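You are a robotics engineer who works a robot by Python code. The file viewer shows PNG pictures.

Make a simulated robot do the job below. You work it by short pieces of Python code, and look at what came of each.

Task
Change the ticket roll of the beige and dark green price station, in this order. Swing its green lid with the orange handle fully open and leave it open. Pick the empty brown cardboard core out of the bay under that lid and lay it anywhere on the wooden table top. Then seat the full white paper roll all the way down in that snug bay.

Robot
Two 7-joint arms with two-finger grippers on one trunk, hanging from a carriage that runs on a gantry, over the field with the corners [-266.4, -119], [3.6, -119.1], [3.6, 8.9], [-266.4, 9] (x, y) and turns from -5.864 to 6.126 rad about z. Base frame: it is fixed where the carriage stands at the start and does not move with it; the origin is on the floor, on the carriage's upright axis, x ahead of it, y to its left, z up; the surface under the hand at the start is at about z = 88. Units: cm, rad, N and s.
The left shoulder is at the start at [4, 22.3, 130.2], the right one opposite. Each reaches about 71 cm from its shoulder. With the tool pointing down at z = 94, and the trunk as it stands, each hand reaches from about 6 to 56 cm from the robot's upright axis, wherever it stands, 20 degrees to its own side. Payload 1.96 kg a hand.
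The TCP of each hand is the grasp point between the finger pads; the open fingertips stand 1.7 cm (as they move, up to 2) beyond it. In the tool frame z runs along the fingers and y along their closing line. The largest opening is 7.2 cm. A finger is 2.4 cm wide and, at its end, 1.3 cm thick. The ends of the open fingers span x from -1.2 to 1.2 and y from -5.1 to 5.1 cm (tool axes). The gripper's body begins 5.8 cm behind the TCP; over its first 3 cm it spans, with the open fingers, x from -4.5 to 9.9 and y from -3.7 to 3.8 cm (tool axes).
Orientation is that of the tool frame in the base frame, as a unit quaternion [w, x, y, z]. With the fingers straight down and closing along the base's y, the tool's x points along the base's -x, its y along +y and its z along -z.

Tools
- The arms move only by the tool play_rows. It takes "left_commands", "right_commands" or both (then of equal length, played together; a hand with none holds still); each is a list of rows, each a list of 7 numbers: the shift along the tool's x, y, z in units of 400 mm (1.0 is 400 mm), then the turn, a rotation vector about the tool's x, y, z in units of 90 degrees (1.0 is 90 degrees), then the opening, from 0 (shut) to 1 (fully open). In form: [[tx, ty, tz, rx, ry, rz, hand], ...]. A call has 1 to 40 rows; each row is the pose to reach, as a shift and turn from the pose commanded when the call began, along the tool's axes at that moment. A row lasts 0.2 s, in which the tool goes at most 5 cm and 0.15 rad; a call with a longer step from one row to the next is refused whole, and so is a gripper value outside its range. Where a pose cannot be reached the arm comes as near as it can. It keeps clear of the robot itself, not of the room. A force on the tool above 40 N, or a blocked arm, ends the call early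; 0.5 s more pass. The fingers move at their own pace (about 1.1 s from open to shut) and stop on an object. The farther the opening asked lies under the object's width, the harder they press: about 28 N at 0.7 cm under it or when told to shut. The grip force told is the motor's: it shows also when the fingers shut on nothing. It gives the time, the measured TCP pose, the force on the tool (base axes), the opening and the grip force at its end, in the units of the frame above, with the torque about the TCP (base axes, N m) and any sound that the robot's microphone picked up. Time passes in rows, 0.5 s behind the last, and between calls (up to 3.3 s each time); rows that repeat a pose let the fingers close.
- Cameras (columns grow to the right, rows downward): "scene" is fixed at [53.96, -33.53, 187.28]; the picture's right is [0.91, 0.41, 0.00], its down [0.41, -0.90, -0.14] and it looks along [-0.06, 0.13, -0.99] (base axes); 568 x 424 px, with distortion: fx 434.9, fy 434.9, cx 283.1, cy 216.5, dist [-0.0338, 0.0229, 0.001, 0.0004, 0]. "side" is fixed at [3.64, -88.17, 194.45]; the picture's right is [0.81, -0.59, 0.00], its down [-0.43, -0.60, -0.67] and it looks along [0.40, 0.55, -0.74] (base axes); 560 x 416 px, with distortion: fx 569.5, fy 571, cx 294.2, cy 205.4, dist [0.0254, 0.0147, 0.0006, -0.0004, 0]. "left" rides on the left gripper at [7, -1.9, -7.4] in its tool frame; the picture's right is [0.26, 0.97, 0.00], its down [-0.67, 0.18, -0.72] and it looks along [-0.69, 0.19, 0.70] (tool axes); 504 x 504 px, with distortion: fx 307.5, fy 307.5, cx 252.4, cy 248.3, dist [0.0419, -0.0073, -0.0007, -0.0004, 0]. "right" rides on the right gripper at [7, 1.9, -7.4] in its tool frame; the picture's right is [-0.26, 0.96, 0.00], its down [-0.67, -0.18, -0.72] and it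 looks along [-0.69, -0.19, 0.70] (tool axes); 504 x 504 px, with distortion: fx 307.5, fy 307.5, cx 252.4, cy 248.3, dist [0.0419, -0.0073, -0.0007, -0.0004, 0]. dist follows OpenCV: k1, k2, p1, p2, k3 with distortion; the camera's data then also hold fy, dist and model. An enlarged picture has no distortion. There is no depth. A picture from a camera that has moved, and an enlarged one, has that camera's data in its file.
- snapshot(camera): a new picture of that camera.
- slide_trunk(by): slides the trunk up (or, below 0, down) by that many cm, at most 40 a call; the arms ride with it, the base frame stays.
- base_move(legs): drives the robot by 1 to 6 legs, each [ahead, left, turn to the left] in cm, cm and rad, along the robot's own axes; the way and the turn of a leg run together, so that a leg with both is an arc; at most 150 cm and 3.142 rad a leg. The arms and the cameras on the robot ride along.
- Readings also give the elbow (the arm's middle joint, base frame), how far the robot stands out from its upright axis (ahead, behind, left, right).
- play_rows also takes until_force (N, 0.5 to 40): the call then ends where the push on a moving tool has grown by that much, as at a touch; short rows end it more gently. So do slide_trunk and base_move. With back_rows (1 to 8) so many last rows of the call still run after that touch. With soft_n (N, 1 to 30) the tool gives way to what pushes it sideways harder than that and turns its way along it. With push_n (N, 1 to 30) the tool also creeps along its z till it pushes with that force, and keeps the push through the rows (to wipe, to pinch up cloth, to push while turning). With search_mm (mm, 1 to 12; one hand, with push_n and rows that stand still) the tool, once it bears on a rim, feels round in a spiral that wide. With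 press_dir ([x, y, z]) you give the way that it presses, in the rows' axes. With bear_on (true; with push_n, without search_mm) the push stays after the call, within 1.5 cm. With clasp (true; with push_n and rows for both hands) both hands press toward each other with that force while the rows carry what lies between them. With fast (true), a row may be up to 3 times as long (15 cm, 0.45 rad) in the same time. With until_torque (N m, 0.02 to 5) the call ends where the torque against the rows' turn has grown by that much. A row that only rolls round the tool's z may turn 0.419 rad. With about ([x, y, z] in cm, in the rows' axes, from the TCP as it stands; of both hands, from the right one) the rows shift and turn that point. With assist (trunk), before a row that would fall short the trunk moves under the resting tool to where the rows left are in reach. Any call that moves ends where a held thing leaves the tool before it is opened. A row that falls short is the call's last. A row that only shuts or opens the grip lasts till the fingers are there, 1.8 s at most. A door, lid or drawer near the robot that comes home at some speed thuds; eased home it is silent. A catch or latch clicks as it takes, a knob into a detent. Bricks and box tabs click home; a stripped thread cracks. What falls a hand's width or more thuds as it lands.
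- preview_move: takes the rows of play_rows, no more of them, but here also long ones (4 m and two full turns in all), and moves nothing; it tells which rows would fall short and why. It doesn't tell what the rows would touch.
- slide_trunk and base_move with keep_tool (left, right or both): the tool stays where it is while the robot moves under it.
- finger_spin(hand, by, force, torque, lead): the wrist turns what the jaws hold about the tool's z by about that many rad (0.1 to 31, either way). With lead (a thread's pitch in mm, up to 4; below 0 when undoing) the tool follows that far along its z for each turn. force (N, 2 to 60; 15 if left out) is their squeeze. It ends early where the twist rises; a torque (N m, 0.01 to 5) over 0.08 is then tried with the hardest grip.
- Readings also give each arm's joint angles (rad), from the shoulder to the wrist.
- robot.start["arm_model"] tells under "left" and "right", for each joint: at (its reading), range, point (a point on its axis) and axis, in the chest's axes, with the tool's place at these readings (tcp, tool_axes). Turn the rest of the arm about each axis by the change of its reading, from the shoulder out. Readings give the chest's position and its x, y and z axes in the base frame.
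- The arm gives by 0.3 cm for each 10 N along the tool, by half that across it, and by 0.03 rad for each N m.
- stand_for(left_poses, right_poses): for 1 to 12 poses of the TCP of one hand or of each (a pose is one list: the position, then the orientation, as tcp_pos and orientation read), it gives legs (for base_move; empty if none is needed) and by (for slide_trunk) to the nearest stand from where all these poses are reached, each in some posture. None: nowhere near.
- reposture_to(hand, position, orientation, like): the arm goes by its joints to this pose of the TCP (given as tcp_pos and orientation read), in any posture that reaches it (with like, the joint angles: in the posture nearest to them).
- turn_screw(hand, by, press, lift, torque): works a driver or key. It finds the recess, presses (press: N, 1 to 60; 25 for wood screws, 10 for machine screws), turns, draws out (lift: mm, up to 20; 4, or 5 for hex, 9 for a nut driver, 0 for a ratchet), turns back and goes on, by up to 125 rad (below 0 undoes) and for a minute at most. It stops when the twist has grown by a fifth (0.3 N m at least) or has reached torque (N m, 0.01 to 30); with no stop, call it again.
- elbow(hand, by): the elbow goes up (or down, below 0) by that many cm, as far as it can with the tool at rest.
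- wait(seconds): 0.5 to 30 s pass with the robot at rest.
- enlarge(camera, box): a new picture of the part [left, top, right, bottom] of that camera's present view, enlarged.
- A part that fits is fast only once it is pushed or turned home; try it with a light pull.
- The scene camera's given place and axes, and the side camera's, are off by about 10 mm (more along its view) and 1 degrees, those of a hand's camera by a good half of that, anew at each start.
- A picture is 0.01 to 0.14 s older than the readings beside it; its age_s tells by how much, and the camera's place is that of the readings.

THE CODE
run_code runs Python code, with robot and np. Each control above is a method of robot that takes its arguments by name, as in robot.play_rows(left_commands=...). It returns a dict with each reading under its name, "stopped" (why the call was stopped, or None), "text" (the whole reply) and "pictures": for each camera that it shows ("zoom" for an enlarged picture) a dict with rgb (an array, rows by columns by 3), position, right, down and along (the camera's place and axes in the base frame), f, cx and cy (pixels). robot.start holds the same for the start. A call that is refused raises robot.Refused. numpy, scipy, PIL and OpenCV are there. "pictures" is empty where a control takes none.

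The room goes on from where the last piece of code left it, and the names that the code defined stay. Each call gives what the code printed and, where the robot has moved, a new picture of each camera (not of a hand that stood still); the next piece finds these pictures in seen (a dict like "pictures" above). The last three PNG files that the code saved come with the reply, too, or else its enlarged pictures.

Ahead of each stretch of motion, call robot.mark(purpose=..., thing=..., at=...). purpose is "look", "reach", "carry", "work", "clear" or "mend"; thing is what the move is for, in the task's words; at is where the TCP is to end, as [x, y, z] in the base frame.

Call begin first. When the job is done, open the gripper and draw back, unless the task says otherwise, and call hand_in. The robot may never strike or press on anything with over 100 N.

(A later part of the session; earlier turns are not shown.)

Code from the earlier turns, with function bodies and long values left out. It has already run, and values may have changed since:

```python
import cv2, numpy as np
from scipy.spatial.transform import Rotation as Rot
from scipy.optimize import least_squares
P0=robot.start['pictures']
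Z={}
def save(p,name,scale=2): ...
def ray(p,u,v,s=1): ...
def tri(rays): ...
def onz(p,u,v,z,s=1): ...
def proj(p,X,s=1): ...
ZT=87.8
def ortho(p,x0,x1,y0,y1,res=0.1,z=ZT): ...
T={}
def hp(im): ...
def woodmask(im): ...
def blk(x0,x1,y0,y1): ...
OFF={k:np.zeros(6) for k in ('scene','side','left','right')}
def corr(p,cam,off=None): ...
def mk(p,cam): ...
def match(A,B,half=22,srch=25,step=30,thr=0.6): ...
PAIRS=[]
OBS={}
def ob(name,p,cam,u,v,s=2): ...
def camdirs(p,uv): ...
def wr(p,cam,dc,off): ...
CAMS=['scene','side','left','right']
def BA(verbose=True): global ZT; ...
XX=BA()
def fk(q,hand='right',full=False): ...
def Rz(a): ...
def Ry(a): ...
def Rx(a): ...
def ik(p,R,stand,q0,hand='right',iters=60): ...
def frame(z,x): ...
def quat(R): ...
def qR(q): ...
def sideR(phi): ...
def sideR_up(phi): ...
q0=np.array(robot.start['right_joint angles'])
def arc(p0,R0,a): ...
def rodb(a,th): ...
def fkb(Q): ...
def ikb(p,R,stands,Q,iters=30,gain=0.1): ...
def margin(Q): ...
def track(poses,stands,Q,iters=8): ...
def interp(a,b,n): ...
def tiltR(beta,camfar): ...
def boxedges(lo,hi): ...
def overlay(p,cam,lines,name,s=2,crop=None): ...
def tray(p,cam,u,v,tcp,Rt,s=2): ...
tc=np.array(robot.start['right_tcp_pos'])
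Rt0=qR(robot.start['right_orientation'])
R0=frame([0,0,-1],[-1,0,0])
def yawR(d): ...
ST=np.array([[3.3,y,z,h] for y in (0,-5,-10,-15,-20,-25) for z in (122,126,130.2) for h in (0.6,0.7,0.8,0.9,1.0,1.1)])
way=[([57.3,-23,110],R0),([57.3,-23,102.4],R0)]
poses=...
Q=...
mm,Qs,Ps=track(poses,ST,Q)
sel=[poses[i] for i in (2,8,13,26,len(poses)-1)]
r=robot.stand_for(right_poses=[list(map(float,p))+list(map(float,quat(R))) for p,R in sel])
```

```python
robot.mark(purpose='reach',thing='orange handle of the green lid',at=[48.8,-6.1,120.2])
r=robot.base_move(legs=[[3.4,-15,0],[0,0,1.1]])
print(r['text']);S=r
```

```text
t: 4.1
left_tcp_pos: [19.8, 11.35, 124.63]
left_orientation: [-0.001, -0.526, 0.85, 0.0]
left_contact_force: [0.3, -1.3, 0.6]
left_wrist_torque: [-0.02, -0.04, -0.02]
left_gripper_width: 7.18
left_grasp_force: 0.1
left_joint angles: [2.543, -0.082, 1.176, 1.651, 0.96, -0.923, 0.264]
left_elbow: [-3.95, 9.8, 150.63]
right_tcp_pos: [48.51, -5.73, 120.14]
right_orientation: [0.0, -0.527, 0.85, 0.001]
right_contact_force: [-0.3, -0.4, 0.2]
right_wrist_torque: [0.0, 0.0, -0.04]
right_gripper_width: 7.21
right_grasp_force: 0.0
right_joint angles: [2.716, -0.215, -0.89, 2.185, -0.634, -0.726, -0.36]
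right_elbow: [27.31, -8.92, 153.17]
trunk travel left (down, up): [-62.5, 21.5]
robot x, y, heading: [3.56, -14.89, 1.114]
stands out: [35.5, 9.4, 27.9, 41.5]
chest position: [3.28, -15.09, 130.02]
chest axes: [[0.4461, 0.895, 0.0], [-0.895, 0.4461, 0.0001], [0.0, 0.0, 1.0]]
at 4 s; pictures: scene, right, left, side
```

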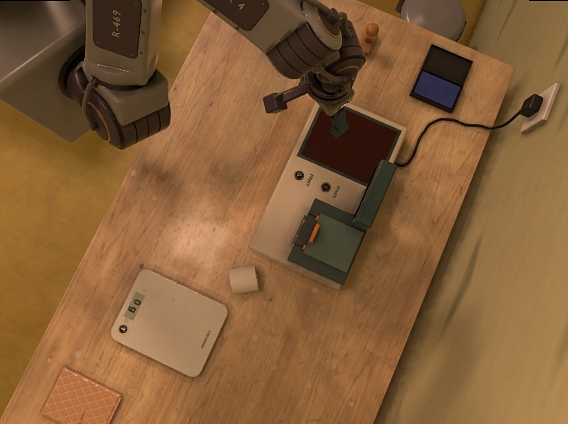

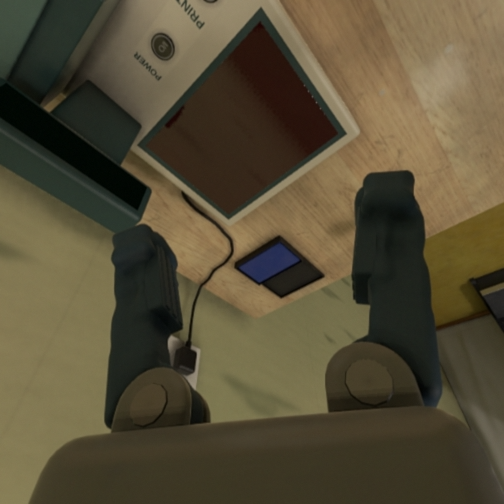

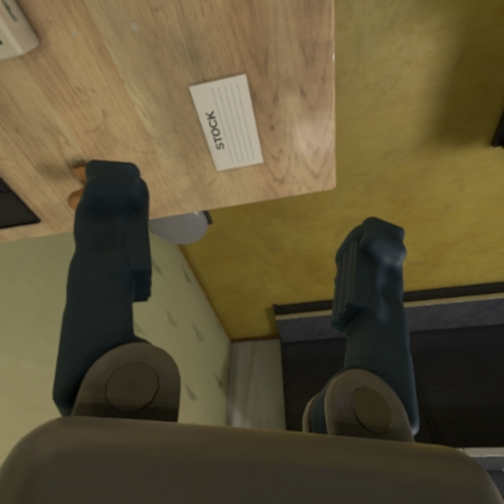

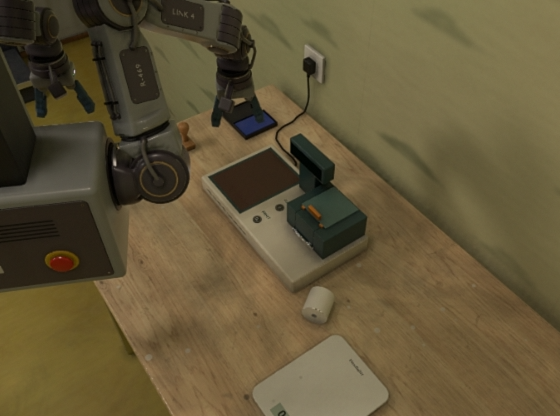

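```python
V={}
V['r1']=seen['right'];V['l1']=seen['left']
V['r1z']=robot.enlarge(camera='right',box=[0,0,260,260])['pictures']['zoom']
V['sc_f1']=robot.enlarge(camera='scene',box=[290,75,384,145])['pictures']['zoom']
V['sd_f1']=robot.enlarge(camera='side',box=[190,70,284,140])['pictures']['zoom']
V['S1']=S
def cur(S): return np.array(S['right_tcp_pos'],float),qR(S['right_orientation'])
def rows_from(base,poses,grips):
    p0,Rb=base;out=[]
    for (p,R),g in zip(poses,grips):
        out.append([float(v) for v in np.r_[Rb.T@(np.array(p)-p0)/40,Rot.from_matrix(Rb.T@R).as_rotvec()/(np.pi/2),np.clip(g,0,1)]])
    return out
def ease(n):
    s=np.linspace(0,1,n+1)[1:];return 0.5*s+0.5*(s*s*(3-2*s)) if n>2 else s
def curve(a,b,via=(),vmax=3.5,wmax=0.13,n=None,rs=(0,1)):
    # Bezier path from pose a to pose b; the turn runs over the part rs of the way
    C=np.array([a[0]]+list(via)+[b[0]],float)
    def bez(t):
        c=C.copy()
        while len(c)>1:c=c[:-1]*(1-t)+c[1:]*t
        return c[0]
    ts=np.linspace(0,1,200);B=np.array([bez(t) for t in ts]);L=np.r_[0,np.cumsum(np.linalg.norm(np.diff(B,axis=0),axis=1))]
    rv=Rot.from_matrix(b[1]@a[1].T).as_rotvec()
    if n is None:n=int(np.ceil(max(L[-1]/vmax,np.linalg.norm(rv)/wmax/(rs[1]-rs[0]),1)*1.25))
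    out=[]
    for s in ease(n):
        t=np.interp(s*L[-1],L,ts) if L[-1]>1e-6 else s
        k=np.clip((s-rs[0])/(rs[1]-rs[0]),0,1)
        out.append((bez(t),Rot.from_rotvec(rv*k).as_matrix()@a[1]))
    return out
def brief(r):
    print('stopped',r['stopped'])
    for k in ('t','right_tcp_pos','right_orientation','right_contact_force','right_wrist_torque','right_gripper_width','right_grasp_force','right_joint angles','right_elbow','chest position'): print(' ',k,r.get(k))
    ex=[l for l in r['text'].split('\n') if not l.startswith(('left_','right_','t:','chest','trunk travel','robot x','stands out'))]
    print(' ',ex)
def play(poses,g,preview=False,base=None,**kw):
    global S
    grips=[g]*len(poses) if np.isscalar(g) else g
    rows=rows_from(base or cur(S),poses,grips)
    if preview:
        print(robot.preview_move(right_commands=rows)['text']);return
    S=robot.play_rows(right_commands=rows,**kw);brief(S);return S
tgt=(np.array([57.2,-23.0,106.5]),R0)
path=curve(cur(S),tgt,via=[[56.5,-22.5,116]],rs=(0,0.9))
pv=robot.preview_move(right_commands=rows_from(cur(S),path,[0.78]*len(path)));print(pv['text'],len(path))
```

```text
every row is in reach 12
at 4 s; pictures: scene, side, 027_zoom.png, 028_zoom.png, 029_zoom.png
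```

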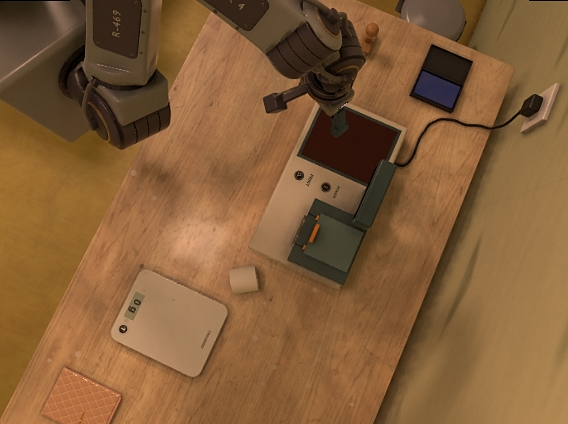

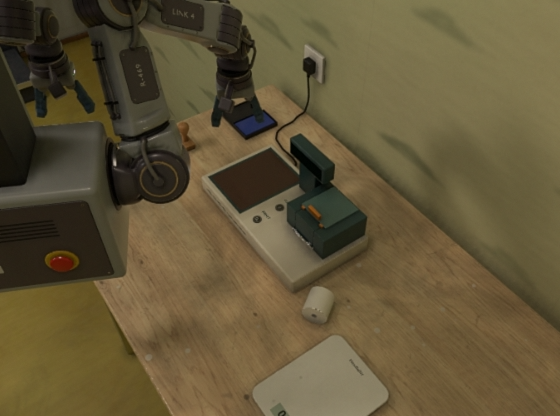

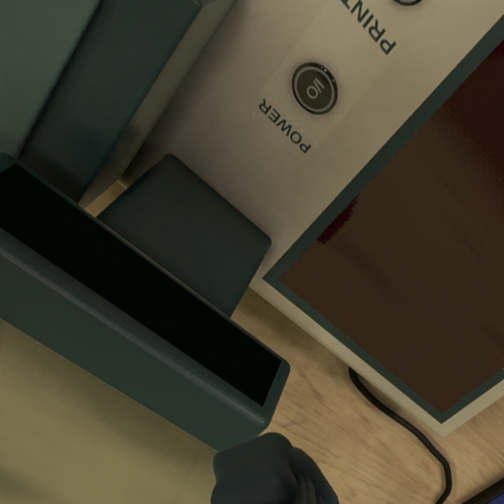

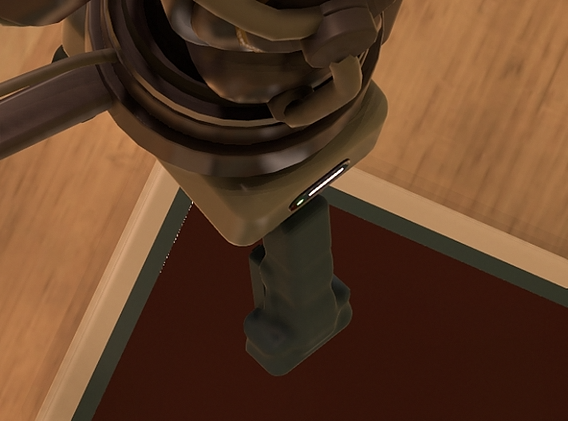

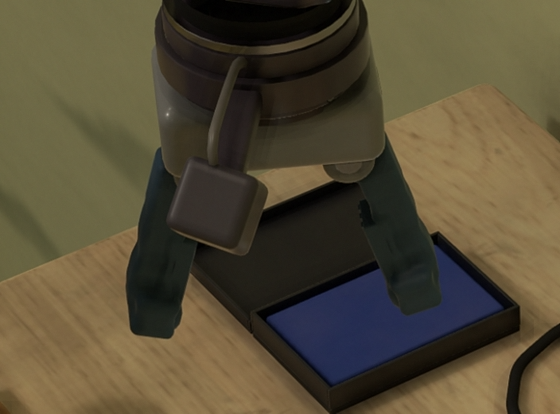

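```python
T['scene2']=[robot.enlarge(camera='scene',box=b)['pictures']['zoom'] for b in ([130,120,330,270],[330,0,530,150])]
robot.mark(purpose='reach',thing='orange handle of the green lid',at=[57.2,-23.0,106.5])
play(path,list(np.linspace(1,0.78,len(path))))
V['r2z']=robot.enlarge(camera='right',box=[100,60,400,360])['pictures']['zoom'];save(V['r2z'],'a.png')
V['S2']=S
```

```text
stopped None
  t 7.0
  right_tcp_pos [57.42, -23.13, 106.63]
  right_orientation [-0.001, 0.0, 1.0, -0.002]
  right_contact_force [-0.2, 0.4, -0.3]
  right_wrist_torque [-0.05, -0.02, -0.01]
  right_gripper_width 5.6
  right_grasp_force 0.0
  right_joint angles [2.532, 0.527, -1.14, 2.018, -0.38, -0.384, 0.084]
  right_elbow [44.52, -16.49, 146.89]
  chest position [3.28, -15.09, 130.02]
  ["right joints allow a turn about the tool's z of: [3.142, -3.316]"]
at 7 s; pictures: scene, right, side, a.png
```

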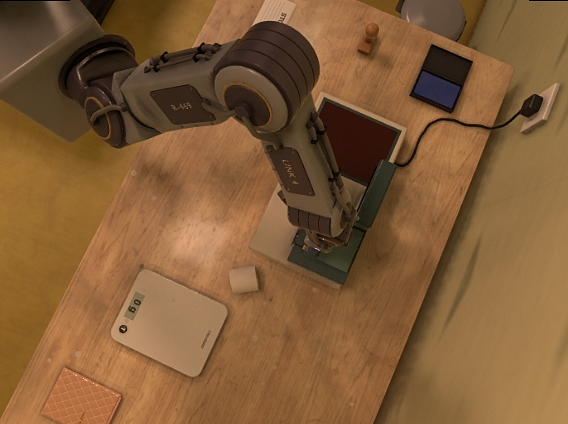

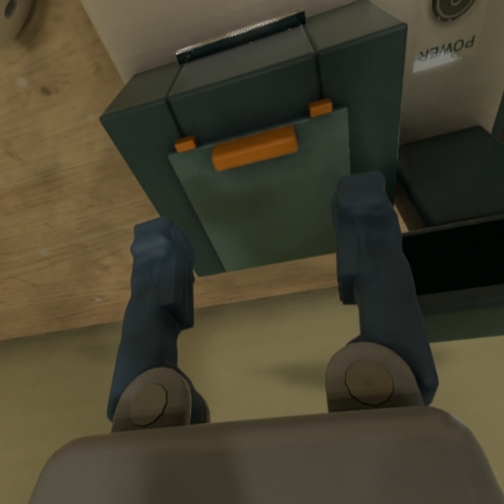

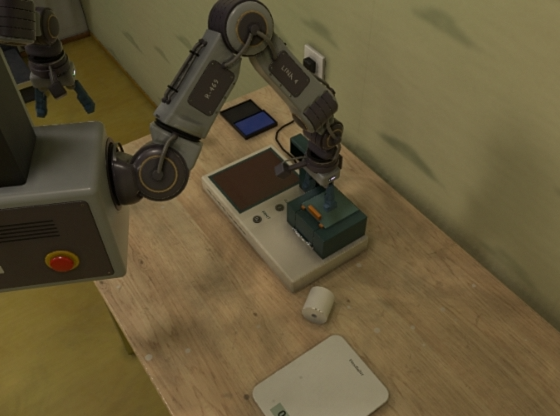

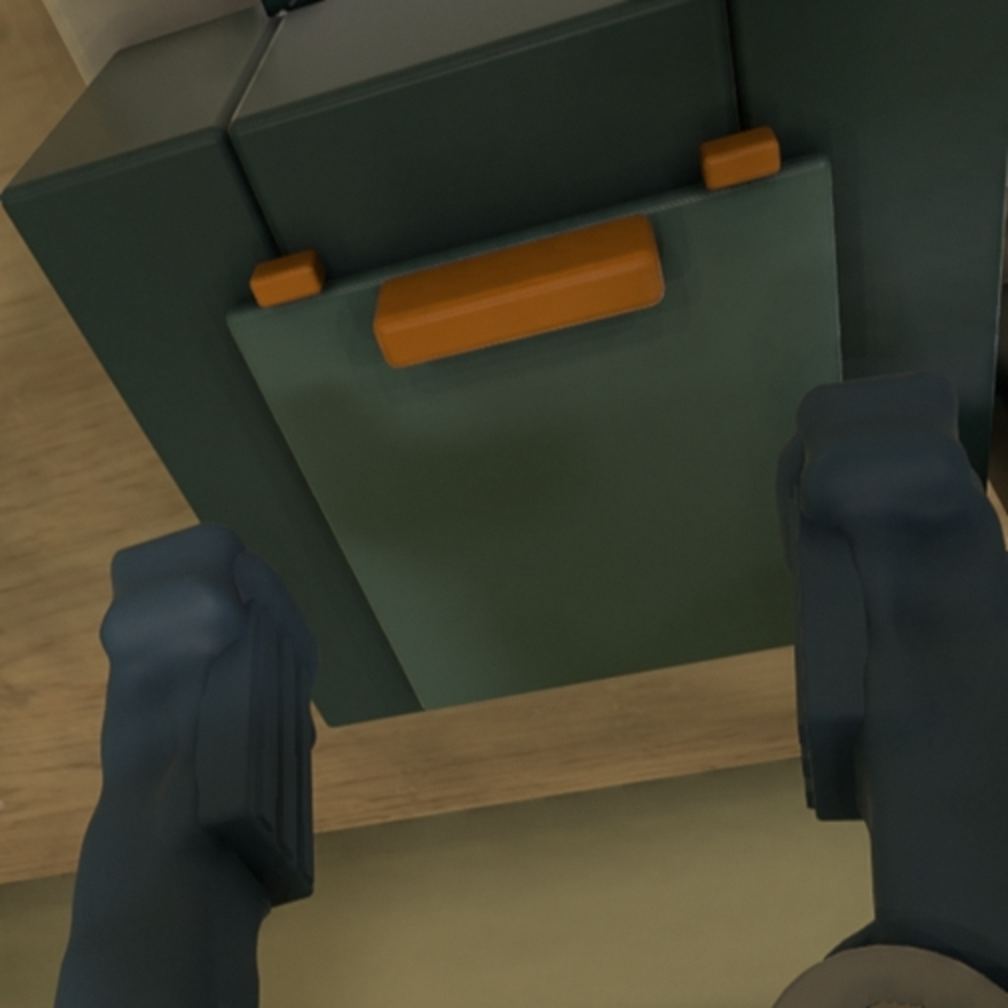

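```python
V['r2']=seen['right']
V['r2a']=robot.enlarge(camera='right',box=[0,0,260,260])['pictures']['zoom']
V['r2b']=robot.enlarge(camera='right',box=[244,0,504,260])['pictures']['zoom']
V['r2k']=robot.enlarge(camera='right',box=[100,200,440,504])['pictures']['zoom']
V['sd_f2']=robot.enlarge(camera='side',box=[270,165,364,235])['pictures']['zoom']
save(V['r2b'],'a.png');save(V['r2k'],'b.png');save(V['sd_f2'],'c.png')
SC=[mk(p,'scene') for p in T['scene']+T['scene2']]
def addpairs(p,cam,thr=0.6):
    B=mk(p,cam);n=0;ds=[]
    for A in SC:
        m=match(A,B,srch=15,thr=thr)
        if len(m)>2: PAIRS.append((A['p'],'scene',B['p'],B['cam'],np.array([x[0] for x in m]),np.array([x[1] for x in m])));n+=len(m);ds+=[x[2] for x in m]
    print(cam,n,np.median(ds,0) if ds else None,np.std(ds,0) if ds else None)
addpairs(V['r1'],'right');addpairs(V['l1'],'left');addpairs(V['r2'],'right');addpairs(V['r2a'],'right')
q=corr(V['r2z'],'right')
for k in ('lidFR','lidFL','lidBR','hsFR','smFR'): print(k,proj(q,XX[k][0],2))
print(proj(corr(V['r1z'],'right'),XX['power'][0]),proj(corr(V['r1'],'right'),XX['winFR'][0]))
```

```text
right 3 [-0.23  0.68  0.  ] [0.   0.01 0.  ]
left 18 [-0.38  0.58  0.  ] [0.02 0.02 0.  ]
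right 15 [0.15 0.2  0.  ] [0.03 0.04 0.  ]
right 10 [0.19 0.18 0.  ] [0.01 0.02 0.  ]
lidFR [[220.84 311.2 ]]
lidFL [[824.13 152.91]]
lidBR [[422.88 706.21]]
hsFR [[-13.72 187.16]]
smFR [[218.59 119.43]]
[[302.33  78.31]] [[255.16   0.97]]
at 7 s; pictures: a.png, b.png, c.png
```

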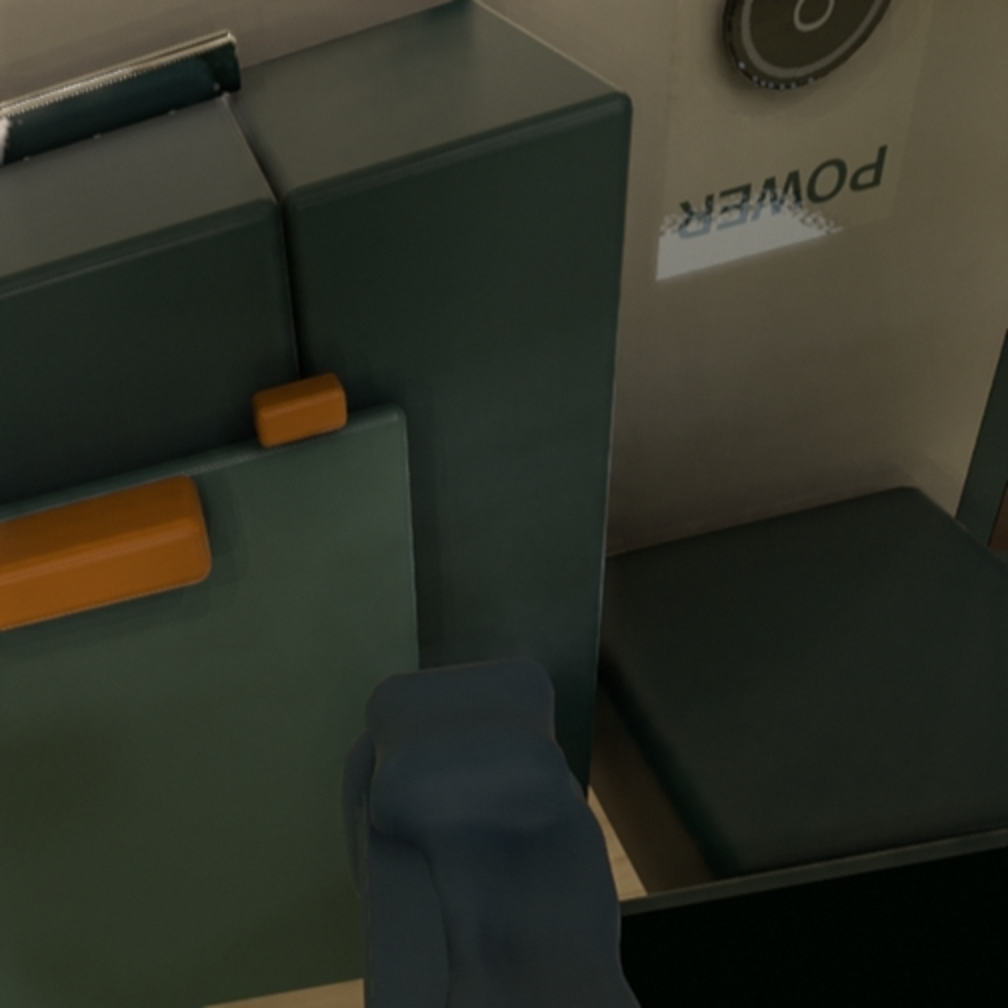

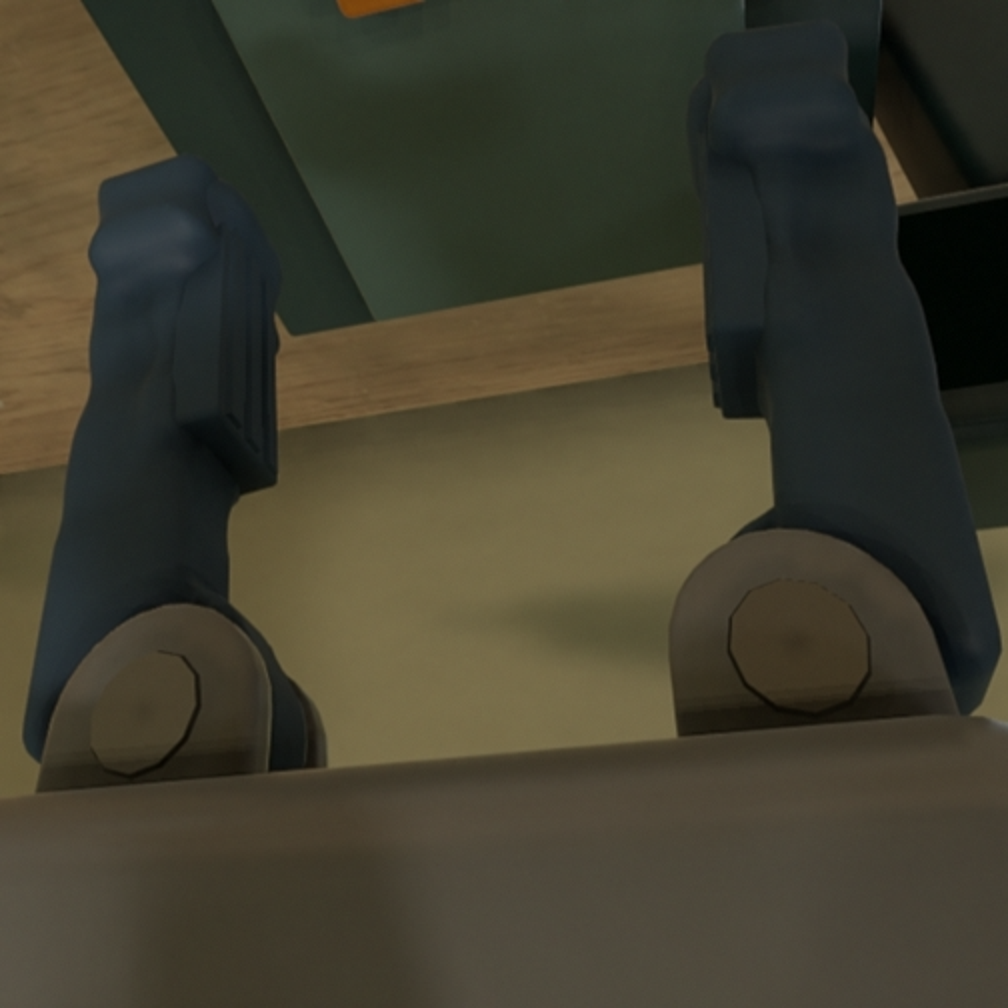

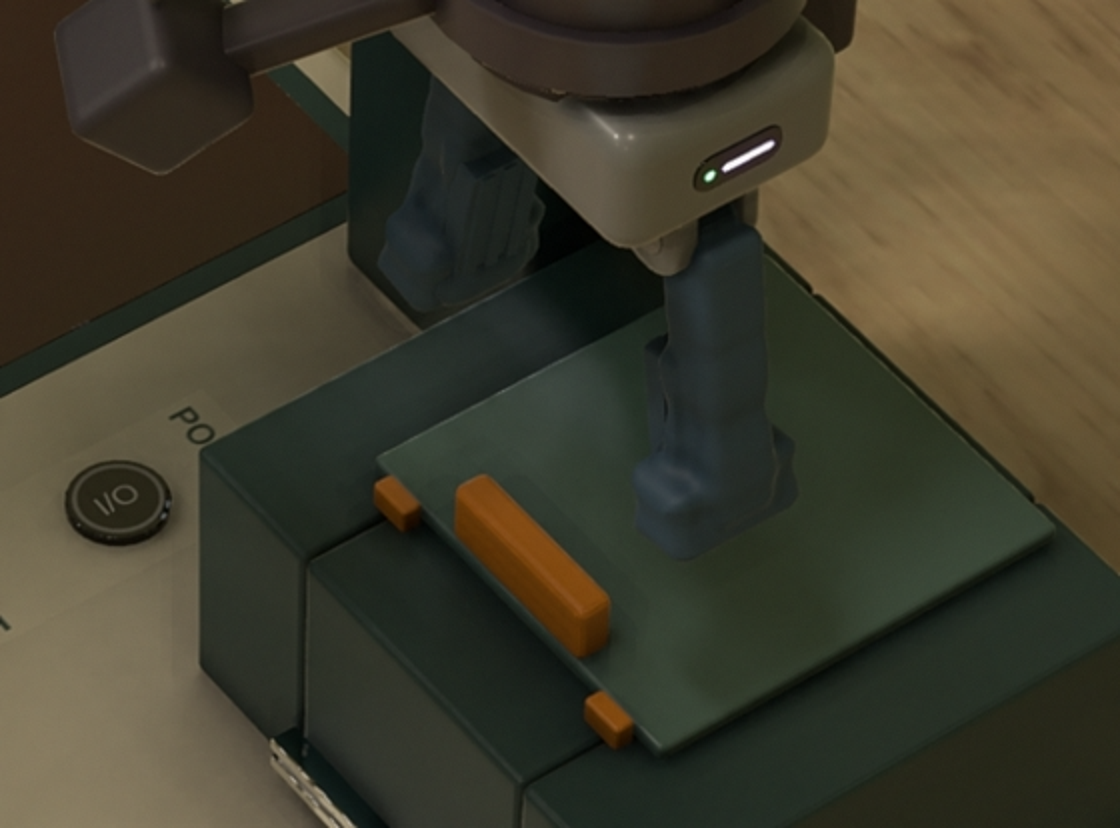

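```python
ob('lidFR',V['r2z'],'right',229,319);ob('lidFL',V['r2z'],'right',829,160);ob('lidBR',V['r2z'],'right',425,710);ob('hsFR',V['r2z'],'right',3,198);ob('smFR',V['r2z'],'right',227,130)
ob('hsFL',V['r2b'],'right',629,98);ob('smFL',V['r2b'],'right',282,201);ob('power',V['r1z'],'right',314,88,1);ob('winFR',V['r1'],'right',261,8,1)
# views: key by rounded camera position
VIEWS={}
def regview(Sx,hand,pic): VIEWS[tuple(np.round(pic['position'],1))]=dict(p=np.array(Sx[hand+'_tcp_pos'],float),R=qR(Sx[hand+'_orientation']),d=np.zeros(6));return tuple(np.round(pic['position'],1))
k0r=regview(robot.start,'right',P0['right']);k0l=regview(robot.start,'left',P0['left'])
k1r=regview(V['S1'],'right',V['r1']);k1l=regview(V['S1'],'left',V['l1']);k2r=regview(V['S2'],'right',V['r2'])
def vkey(p):
    ks=list(VIEWS);d=[np.linalg.norm(np.array(k)-p['position']) for k in ks];i=int(np.argmin(d));return ks[i] if d[i]<0.3 else None
def corr(p,cam,off=None,vd=None):
    o=OFF[cam] if off is None else off
    R=np.stack([p['right'],p['down'],p['along']],1).astype(float)
    R2=R@Rot.from_rotvec(o[3:]).as_matrix();pos=np.array(p['position'])+R@o[:3]
    if cam in('left','right'):
        k=vkey(p)
        if k is not None:
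            d=VIEWS[k]['d'] if vd is None else vd[k];Rd=Rot.from_rotvec(d[3:]).as_matrix();c=VIEWS[k]['p']
            pos=c+d[:3]+Rd@(pos-c);R2=Rd@R2
    q=dict(p);q['position']=pos;q['right'],q['down'],q['along']=R2.T
    return q
TOBS=[] # (tool point name, view key, pic, cam, u, v)
def tob(n,k,p,c,u,v,s=2): TOBS.append((n,k,p,c,(u+0.5)/s-0.5,(v+0.5)/s-0.5))
tob('led',k0r,Z['f2'],'side',454,250);tob('led',k2r,V['sd_f2'],'side',709,176);tob('led',k1r,V['sc_f1'],'scene',300,202,1);tob('led',k0l,Z['f3'],'scene',581,272)
tob('kn+',k2r,V['r2k'],'right',795,642);tob('kn-',k2r,V['r2k'],'right',144,712);tob('kn-',k1r,V['sd_f1'],'side',347,165,1);tob('kn-',k2r,V['sd_f2'],'side',657,246)
tob('kn-',k0l,P0['left'],'left',132,384,1);tob('kn+',k0l,P0['left'],'left',371,408,1)
TP=np.array([1.0,-3.0,-7.5,1.1,2.23,-5.1])
def BA(verbose=True):
    global ZT,TP
    PP=[(a,ca,b,cb,camdirs(a,ua),camdirs(b,ub)) for a,ca,b,cb,ua,ub in PAIRS]
    OO={k:[(p,c,camdirs(p,[u,v])) for p,c,u,v in l] for k,l in OBS.items() if len(l)>1}
    TT=[(n,k,p,c,camdirs(p,[u,v])) for n,k,p,c,u,v in TOBS]
    KS=list(VIEWS)
    def res(x,ret=False):
        off={c:x[6*i:6*i+6] for i,c in enumerate(CAMS)};zt=x[24];tp=x[25:31]
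        vd={k:x[31+6*i:37+6*i] for i,k in enumerate(KS)}
        cache={}
        def wr(p,c,dc):
            key=(c,tuple(p['position']))
            if key not in cache:
                q=corr(p,c,off[c],vd);cache[key]=(q['position'],np.stack([q['right'],q['down'],q['along']],1))
            o,R=cache[key];d=dc@R.T;return o,d/np.linalg.norm(d,axis=1)[:,None]
        r=[]
        for c in CAMS:
            s=np.array([.7,.7,1.2,.012,.012,.012]) if c in('scene','side') else np.array([.35,.35,.5,.007,.007,.007])
            r.append(off[c]/s)
        r.append([(zt-88)/0.5])
        for k in KS:r.append(vd[k]/np.array([.09,.09,.09,.002,.002,.002]))
        for a,ca,b,cb,da,db in PP:
            oa,wa=wr(a,ca,da);ob_,wb=wr(b,cb,db)
            A=oa+wa*((zt-oa[2])/wa[:,2])[:,None];B=ob_+wb*((zt-ob_[2])/wb[:,2])[:,None]
            e=(A-B)[:,:2].ravel()/0.04
            e=np.sign(e)*np.sqrt(2*(np.sqrt(1+e*e)-1))
            r.append(e*min(1,np.sqrt(12/len(da))))
        XX={}
        for k,l in OO.items():
            rays=[]
            for p,c,dc in l:
                o,w=wr(p,c,dc);rays.append((o,w[0]))
            X,e=tri(rays);XX[k]=(X,np.array(e))
            for o,d in rays: r.append(np.cross(X-o,d)/0.05)
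        te=[]
        for n,k,p,c,dc in TT:
            t={'led':tp[:3],'kn+':tp[3:],'kn-':tp[3:]*[1,-1,1]}[n]
            X=VIEWS[k]['p']+vd[k][:3]+Rot.from_rotvec(vd[k][3:]).as_matrix()@VIEWS[k]['R']@t
            o,w=wr(p,c,dc);e=np.cross(X-o,w[0]);te.append(np.linalg.norm(e));r.append(e/(0.02 if c in('left','right') else 0.05))
        if ret: return XX,te
        return np.concatenate(r)
    x0=np.r_[np.concatenate([OFF[c] for c in CAMS]),ZT,TP,np.concatenate([VIEWS[k]['d'] for k in KS])]
    s=least_squares(res,x0,x_scale='jac')
    for i,c in enumerate(CAMS): OFF[c]=s.x[6*i:6*i+6]
    ZT=s.x[24];TP=s.x[25:31]
    for i,k in enumerate(KS):VIEWS[k]['d']=s.x[31+6*i:37+6*i]
    XX,te=res(s.x,True);sd=np.sqrt(np.diag(np.linalg.inv(s.jac.T@s.jac)))
    if verbose:
        print('cost',s.cost,'zt',ZT,sd[24],'TP',TP,np.array(te))
        for i,c in enumerate(CAMS): print(c,OFF[c][:3],np.degrees(OFF[c][3:]),sd[6*i:6*i+3])
        for k in KS: print(np.array(k),VIEWS[k]['d'][:3],np.degrees(VIEWS[k]['d'][3:]))
        for k,(X,e) in XX.items(): print(k,X,e.max().round(2))
    return XX
XX=BA()
```

```text
cost 56.593097640063796 zt 88.15772876273704 0.25216395836777056 TP [ 0.62 -3.77 -7.42  0.75  2.57 -5.03] [0.01 0.06 0.04 0.02 0.   0.02 0.06 0.14 0.   0.01]
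scene [-0.19 -0.05 -0.55] [-0.38  0.39 -0.33] [0.16 0.11 0.28]
side [-0.35 -0.47 -0.37] [-0.01  0.15 -0.58] [0.21 0.19 0.3 ]
left [-0.   -0.26 -0.16] [-0.14 -0.31  0.07] [0.04 0.18 0.18]
right [-0.18 -0.45 -0.62] [ 0.1   0.29 -0.05] [0.03 0.18 0.18]
[ 21.5 -34.4 127.5] [ 0.05 -0.02  0.02] [0.05 0.05 0.09]
[ 24.   -4.8 131.9] [-0.01  0.09 -0.04] [ 0.04  0.   -0.03]
[ 43.8 -11.1 127.6] [-0.04 -0.05 -0.04] [ 0.01  0.03 -0.02]
[ 18.3   4.3 131.9] [ 0.02 -0.02  0.03] [ 0.   -0.04  0.01]
[ 50.4 -21.2 114.2] [-0.02 -0.01  0.  ] [-0.06 -0.07 -0.06]
lidFL [ 56.15 -18.52  99.95] 0.04
lidFR [ 56.2  -27.35  99.9 ] 0.05
lidBR [ 65.64 -27.37  99.93] 0.05
lidBL [ 65.6  -18.47  99.93] 0.02
hL [ 56.45 -21.05 101.41] 0.02
hR [ 56.48 -24.92 101.46] 0.03
hsFR [ 53.82 -29.85  99.45] 0.04
smFR [ 53.83 -26.33  99.42] 0.04
smFL [ 53.77 -19.57  99.52] 0.04
smBR [ 66.13 -26.3   99.44] 0.03
smBL [ 66.09 -19.52  99.45] 0.01
tabL [ 55.78 -19.67 100.23] 0.01
tabR [ 55.8  -26.27 100.27] 0.02
power [ 54.85 -11.55  93.36] 0.03
print [ 48.38 -11.58  93.33] 0.02
hsFL [ 53.77 -16.08  99.52] 0.04
dFR [ 62.45 -18.25 107.1 ] 0.03
winFR [46.03 -7.62 93.11] 0.07
at 7 s; pictures: none, as the robot has not moved
```

```python
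def vpose(k): v=VIEWS[k];return v['p']+v['d'][:3],Rot.from_rotvec(v['d'][3:]).as_matrix()@v['R']
tc,Rt0=vpose(k0r)
for nm,uv,xx in [('rib2 tip',(612,357),0),('rib2 back',(655,722),0),('tip near in',(480,160),1.1),('tip near out',(272,222),1.1),('tip far',(665,385),-1.1)]:
    o,d=tray(Z['f0'],'right',*uv,tc,Rt0);print(nm,o+d*(xx-o[0])/d[0])
for nm,uv,xx in [('tip near in',(430,150),1.1),('tip near out',(685,130),1.1),('rib2 back',(357,770),0)]:
    o,d=tray(Z['f1'],'right',*uv,tc,Rt0);print(nm,o+d*(xx-o[0])/d[0])
def fingerlines(tcp,Rt,ang=17,yin=3.8,ztip=1.7):
    L=[]
    for sg in (1,-1):
        a=np.radians(ang);ax=np.array([0,sg*np.sin(a),np.cos(a)]);nn=np.array([0,sg*np.cos(a),-np.sin(a)])
        o=np.array([0,sg*yin,ztip])
        for e in boxedges([-1.2,0,-1.5],[1.2,1.3,0]):
            L.append([tcp+Rt@(o+np.array([p[0],0,0])+nn*p[1]+ax*p[2]) for p in e])
    return L
L=fingerlines(tc,Rt0)
overlay(Z['f2'],'side',L,'a.png');overlay(Z['f0'],'right',L,'b.png')
overlay(V['sd_f1'],'side',fingerlines(*vpose(k1r)),'c.png')
```

```text
rib2 tip [ 0.   -3.45  0.86]
rib2 back [ 0.   -2.63 -1.91]
tip near in [ 1.1  -3.97  1.66]
tip near out [ 1.1  -5.37  1.49]
tip far [-1.1  -3.75  1.65]
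tip near in [1.1  4.28 1.72]
tip near out [1.1  5.63 1.38]
rib2 back [ 0.    3.   -1.93]
at 7 s; pictures: a.png, b.png, c.png
```

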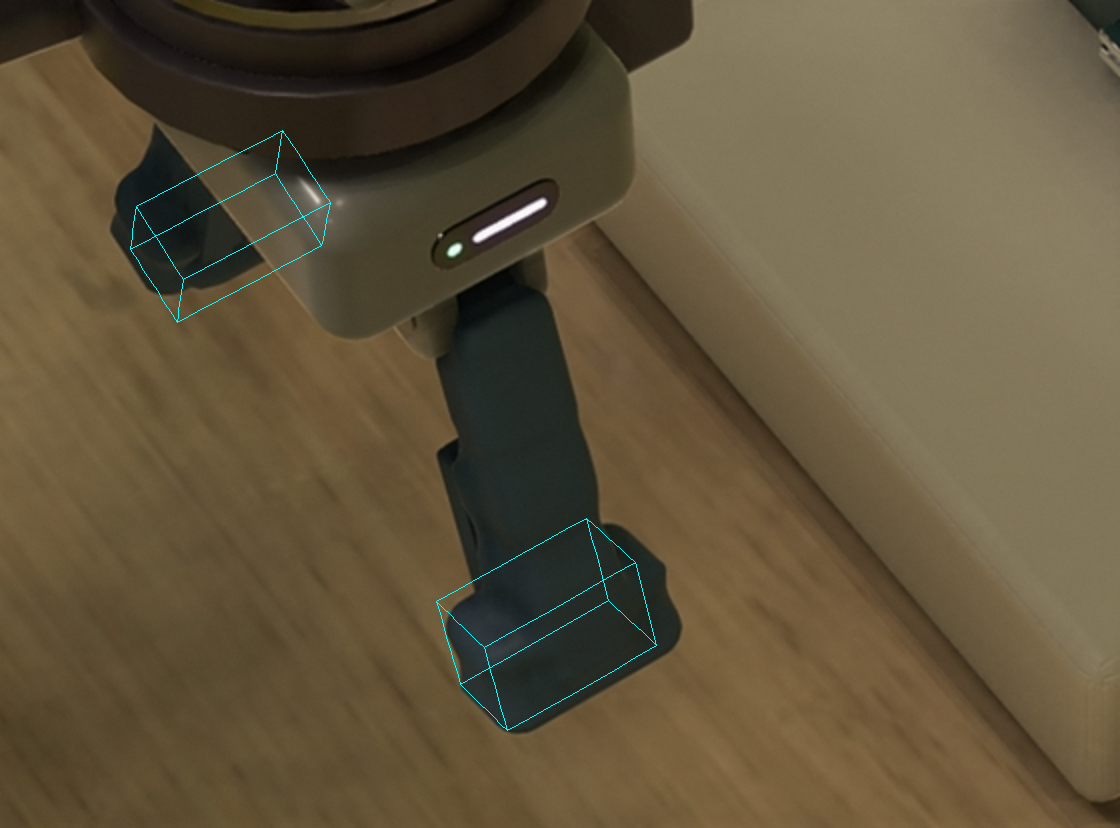

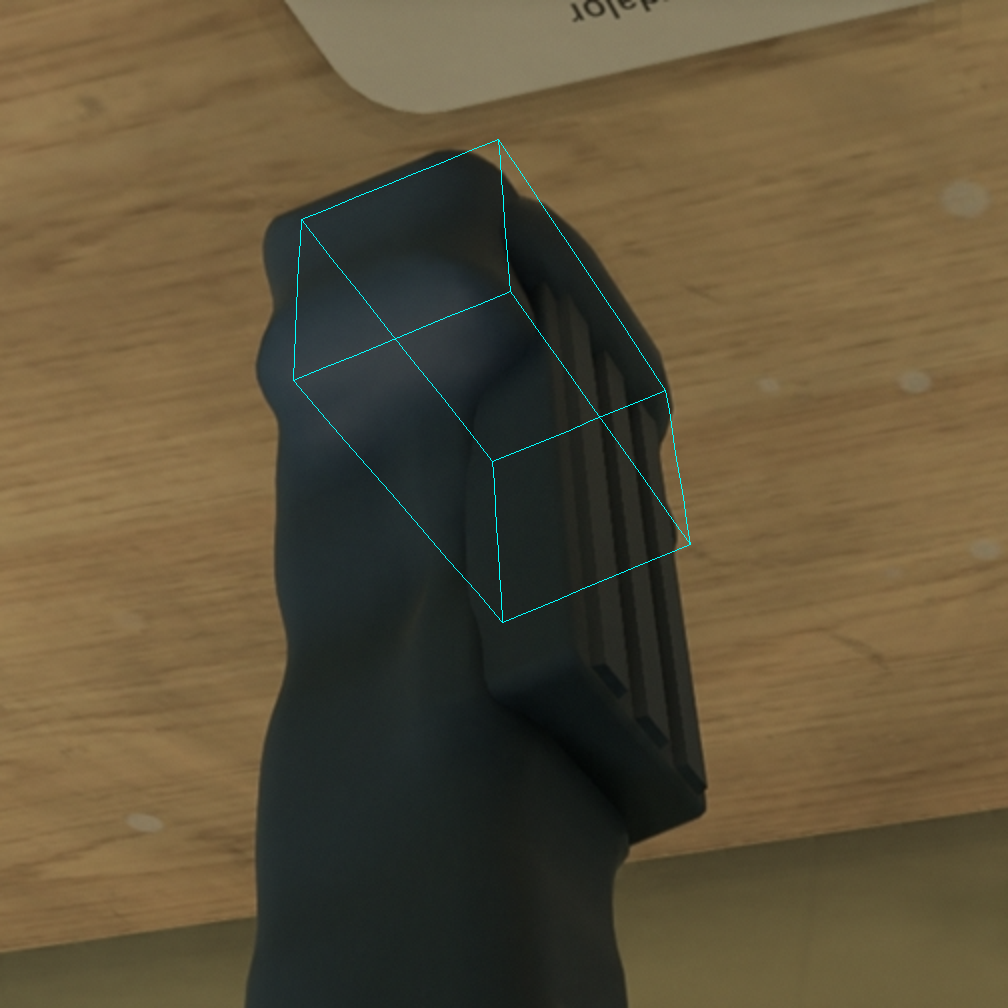

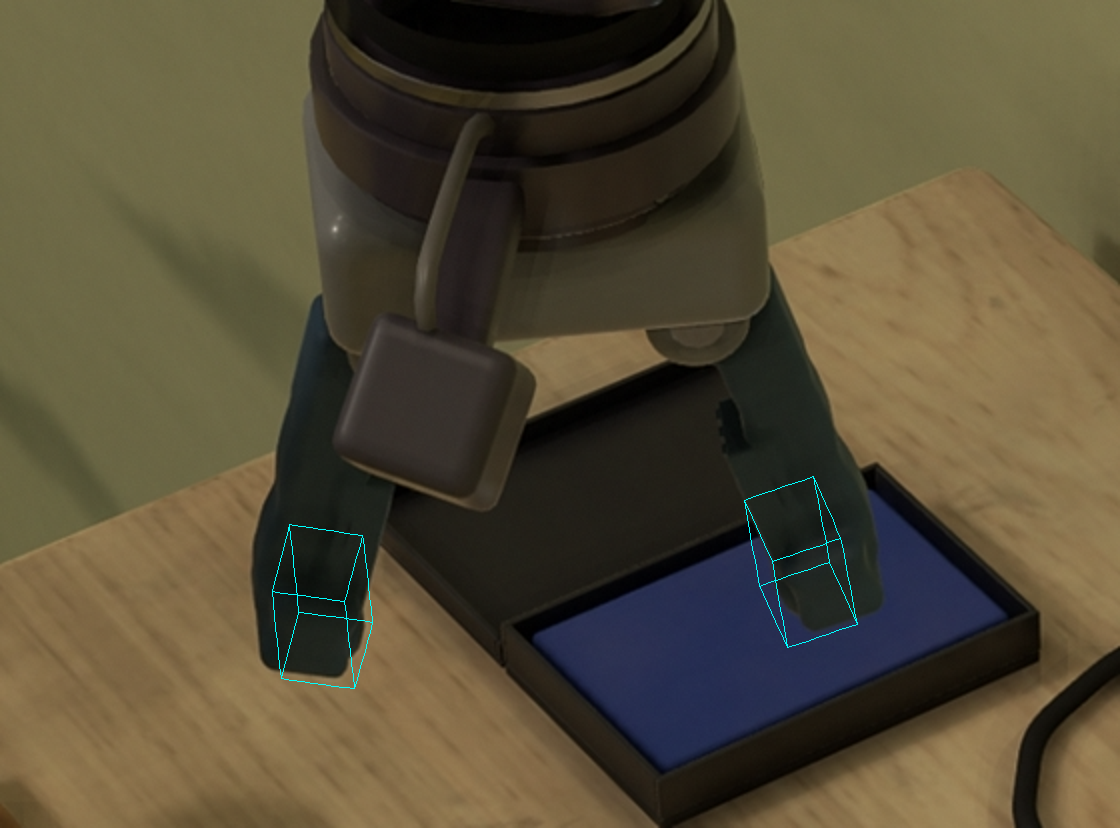

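```python
G=(np.array([56.95,-22.95,102.42]),R0)
base=vpose(k2r)
path=curve(base,G,via=[[57.0,-22.97,104.5]],n=6)
robot.mark(purpose='reach',thing='orange handle of the green lid',at=list(map(float,G[0])))
play(path,list(np.linspace(0.78,0.70,6)),base=base,until_force=4)
if S['stopped'] is None:
    S=robot.play_rows(right_commands=[[0,0,0,0,0,0,3.3/7.2]]);brief(S)
V['r3z']=robot.enlarge(camera='right',box=[110,100,410,400])['pictures']['zoom'];save(V['r3z'],'a.png')
V['sd_f3']=robot.enlarge(camera='side',box=[270,175,364,245])['pictures']['zoom'];save(V['sd_f3'],'b.png');V['S3']=S
```

```text
stopped None
  t 9.2
  right_tcp_pos [56.79, -22.86, 102.44]
  right_orientation [0.003, 0.001, 1.0, -0.001]
  right_contact_force [0.1, 0.5, -1.0]
  right_wrist_torque [0.01, -0.01, 0.02]
  right_gripper_width 5.06
  right_grasp_force 0.0
  right_joint angles [2.433, 0.63, -1.035, 1.998, -0.349, -0.258, 0.087]
  right_elbow [46.76, -16.99, 144.35]
  chest position [3.28, -15.09, 130.02]
  ["right joints allow a turn about the tool's z of: [3.142, -3.316]"]
stopped None
  t 10.5
  right_tcp_pos [56.81, -23.11, 102.49]
  right_orientation [0.003, 0.001, 1.0, -0.002]
  right_contact_force [1.9, -1.7, -0.2]
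  right_wrist_torque [-0.28, -0.07, 0.01]
  right_gripper_width 3.99
  right_grasp_force 27.2
  right_joint angles [2.433, 0.634, -1.037, 1.997, -0.349, -0.258, 0.086]
  right_elbow [46.76, -16.99, 144.35]
  chest position [3.29, -15.12, 130.02]
  ["right joints allow a turn about the tool's z of: [3.142, -3.316]"]
at 11 s; pictures: scene, right, side, a.png, b.png
```

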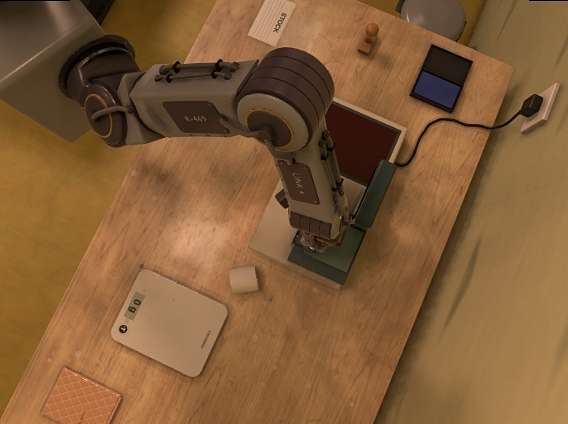

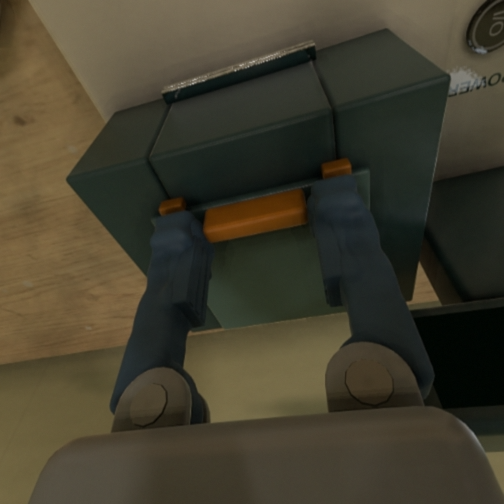

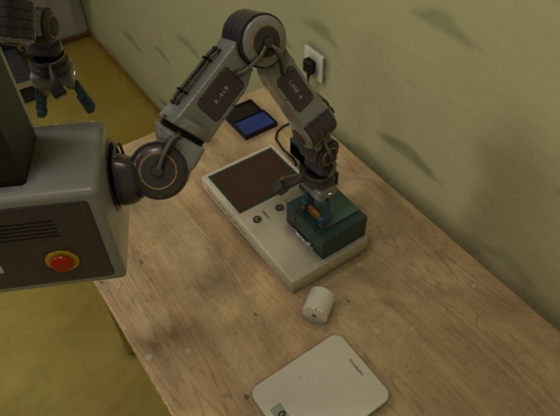

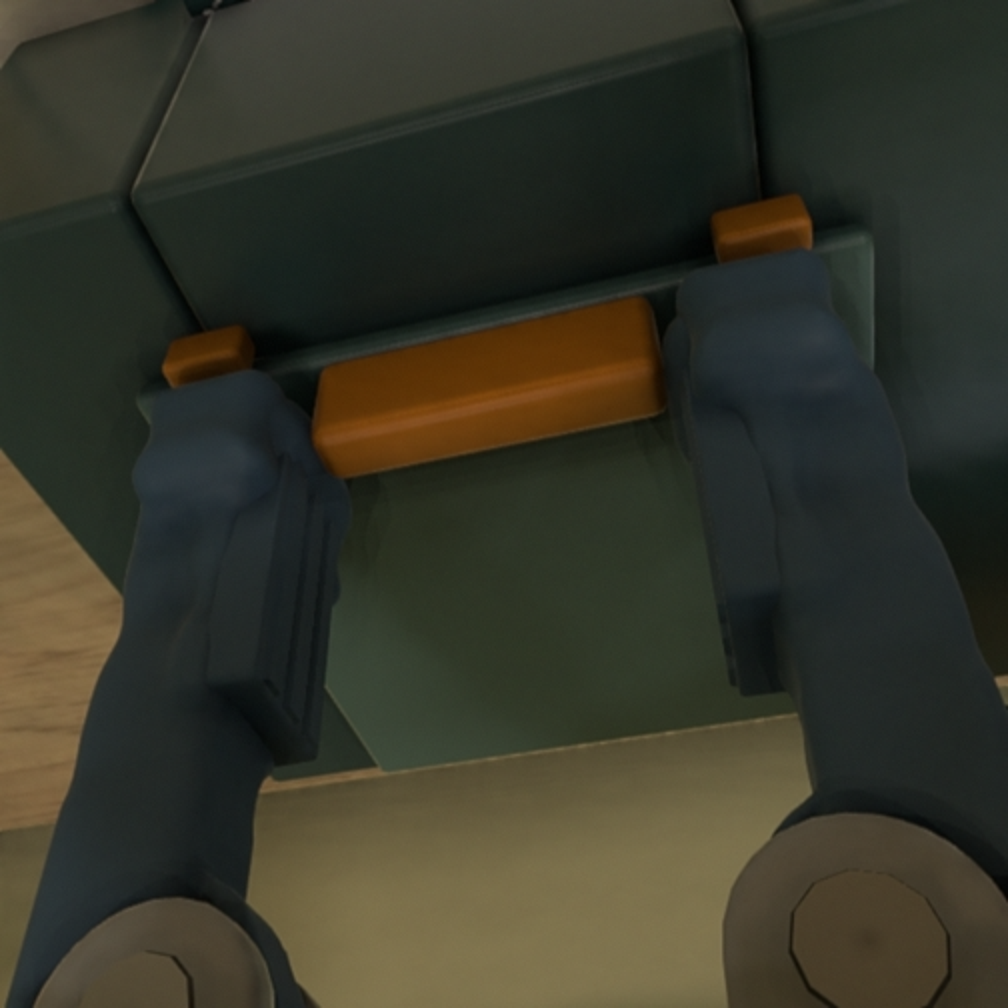

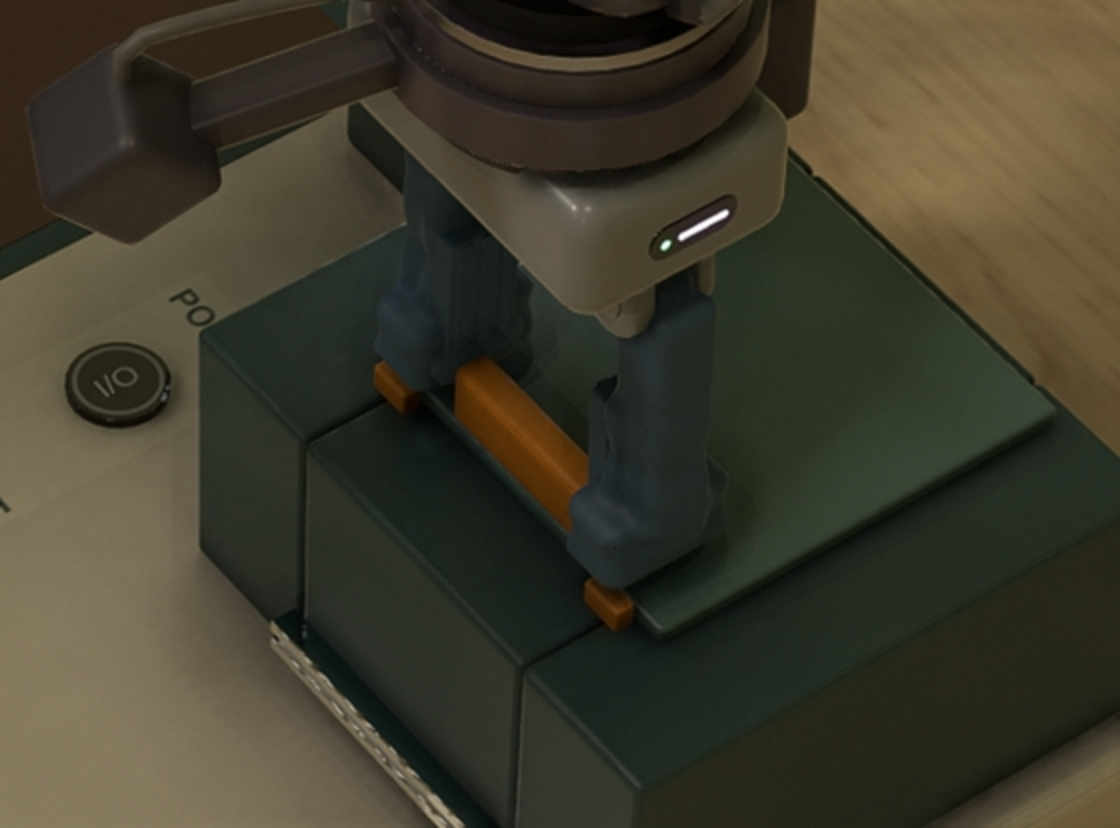

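```python
HG=np.array([65.6,-23.0,99.7])
base=(np.array([56.85,-23.0,102.45]),cur(S)[1])
PIV=np.array([56.47,-23.0,100.95]);PT=base[1].T@(PIV-base[0]);RG=base[1].copy()
def lidpose(a,HG=HG,PIV=PIV):
    c=HG+Ry(np.radians(a))@(PIV-HG);R=Ry(np.radians(a*15/110))@RG
    return c-R@PT,R
path=[lidpose(a) for a in np.arange(5,71,5)]
full=[lidpose(a) for a in np.arange(5,121,5)]
print(robot.preview_move(right_commands=rows_from(base,full,[3.3/7.2]*len(full)))['text'])
robot.mark(purpose='work',thing='green lid with the orange handle',at=list(map(float,path[-1][0])))
play(path,3.3/7.2,base=base,until_force=14);print(path[-1][0])
V['r4z']=robot.enlarge(camera='right',box=[110,100,410,400])['pictures']['zoom'];save(V['r4z'],'a.png')
V['sd_f4']=robot.enlarge(camera='side',box=[280,140,400,250])['pictures']['zoom'];save(V['sd_f4'],'b.png');V['S4']=S
```

```text
every row is in reach
stopped None
  t 15.6
  right_tcp_pos [64.14, -23.04, 110.12]
  right_orientation [-0.083, 0.003, 0.997, 0.0]
  right_contact_force [-1.9, -3.9, 2.3]
  right_wrist_torque [-0.02, 0.1, 0.09]
  right_gripper_width 3.99
  right_grasp_force 26.9
  right_joint angles [2.538, 0.688, -1.091, 1.529, -0.4, -0.892, 0.194]
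  right_elbow [46.75, -19.54, 144.73]
  chest position [3.27, -15.14, 130.02]
  ["right joints allow a turn about the tool's z of: [3.491, -3.665]"]
[ 64.28 -23.   110.12]
at 16 s; pictures: scene, right, side, a.png, b.png
```

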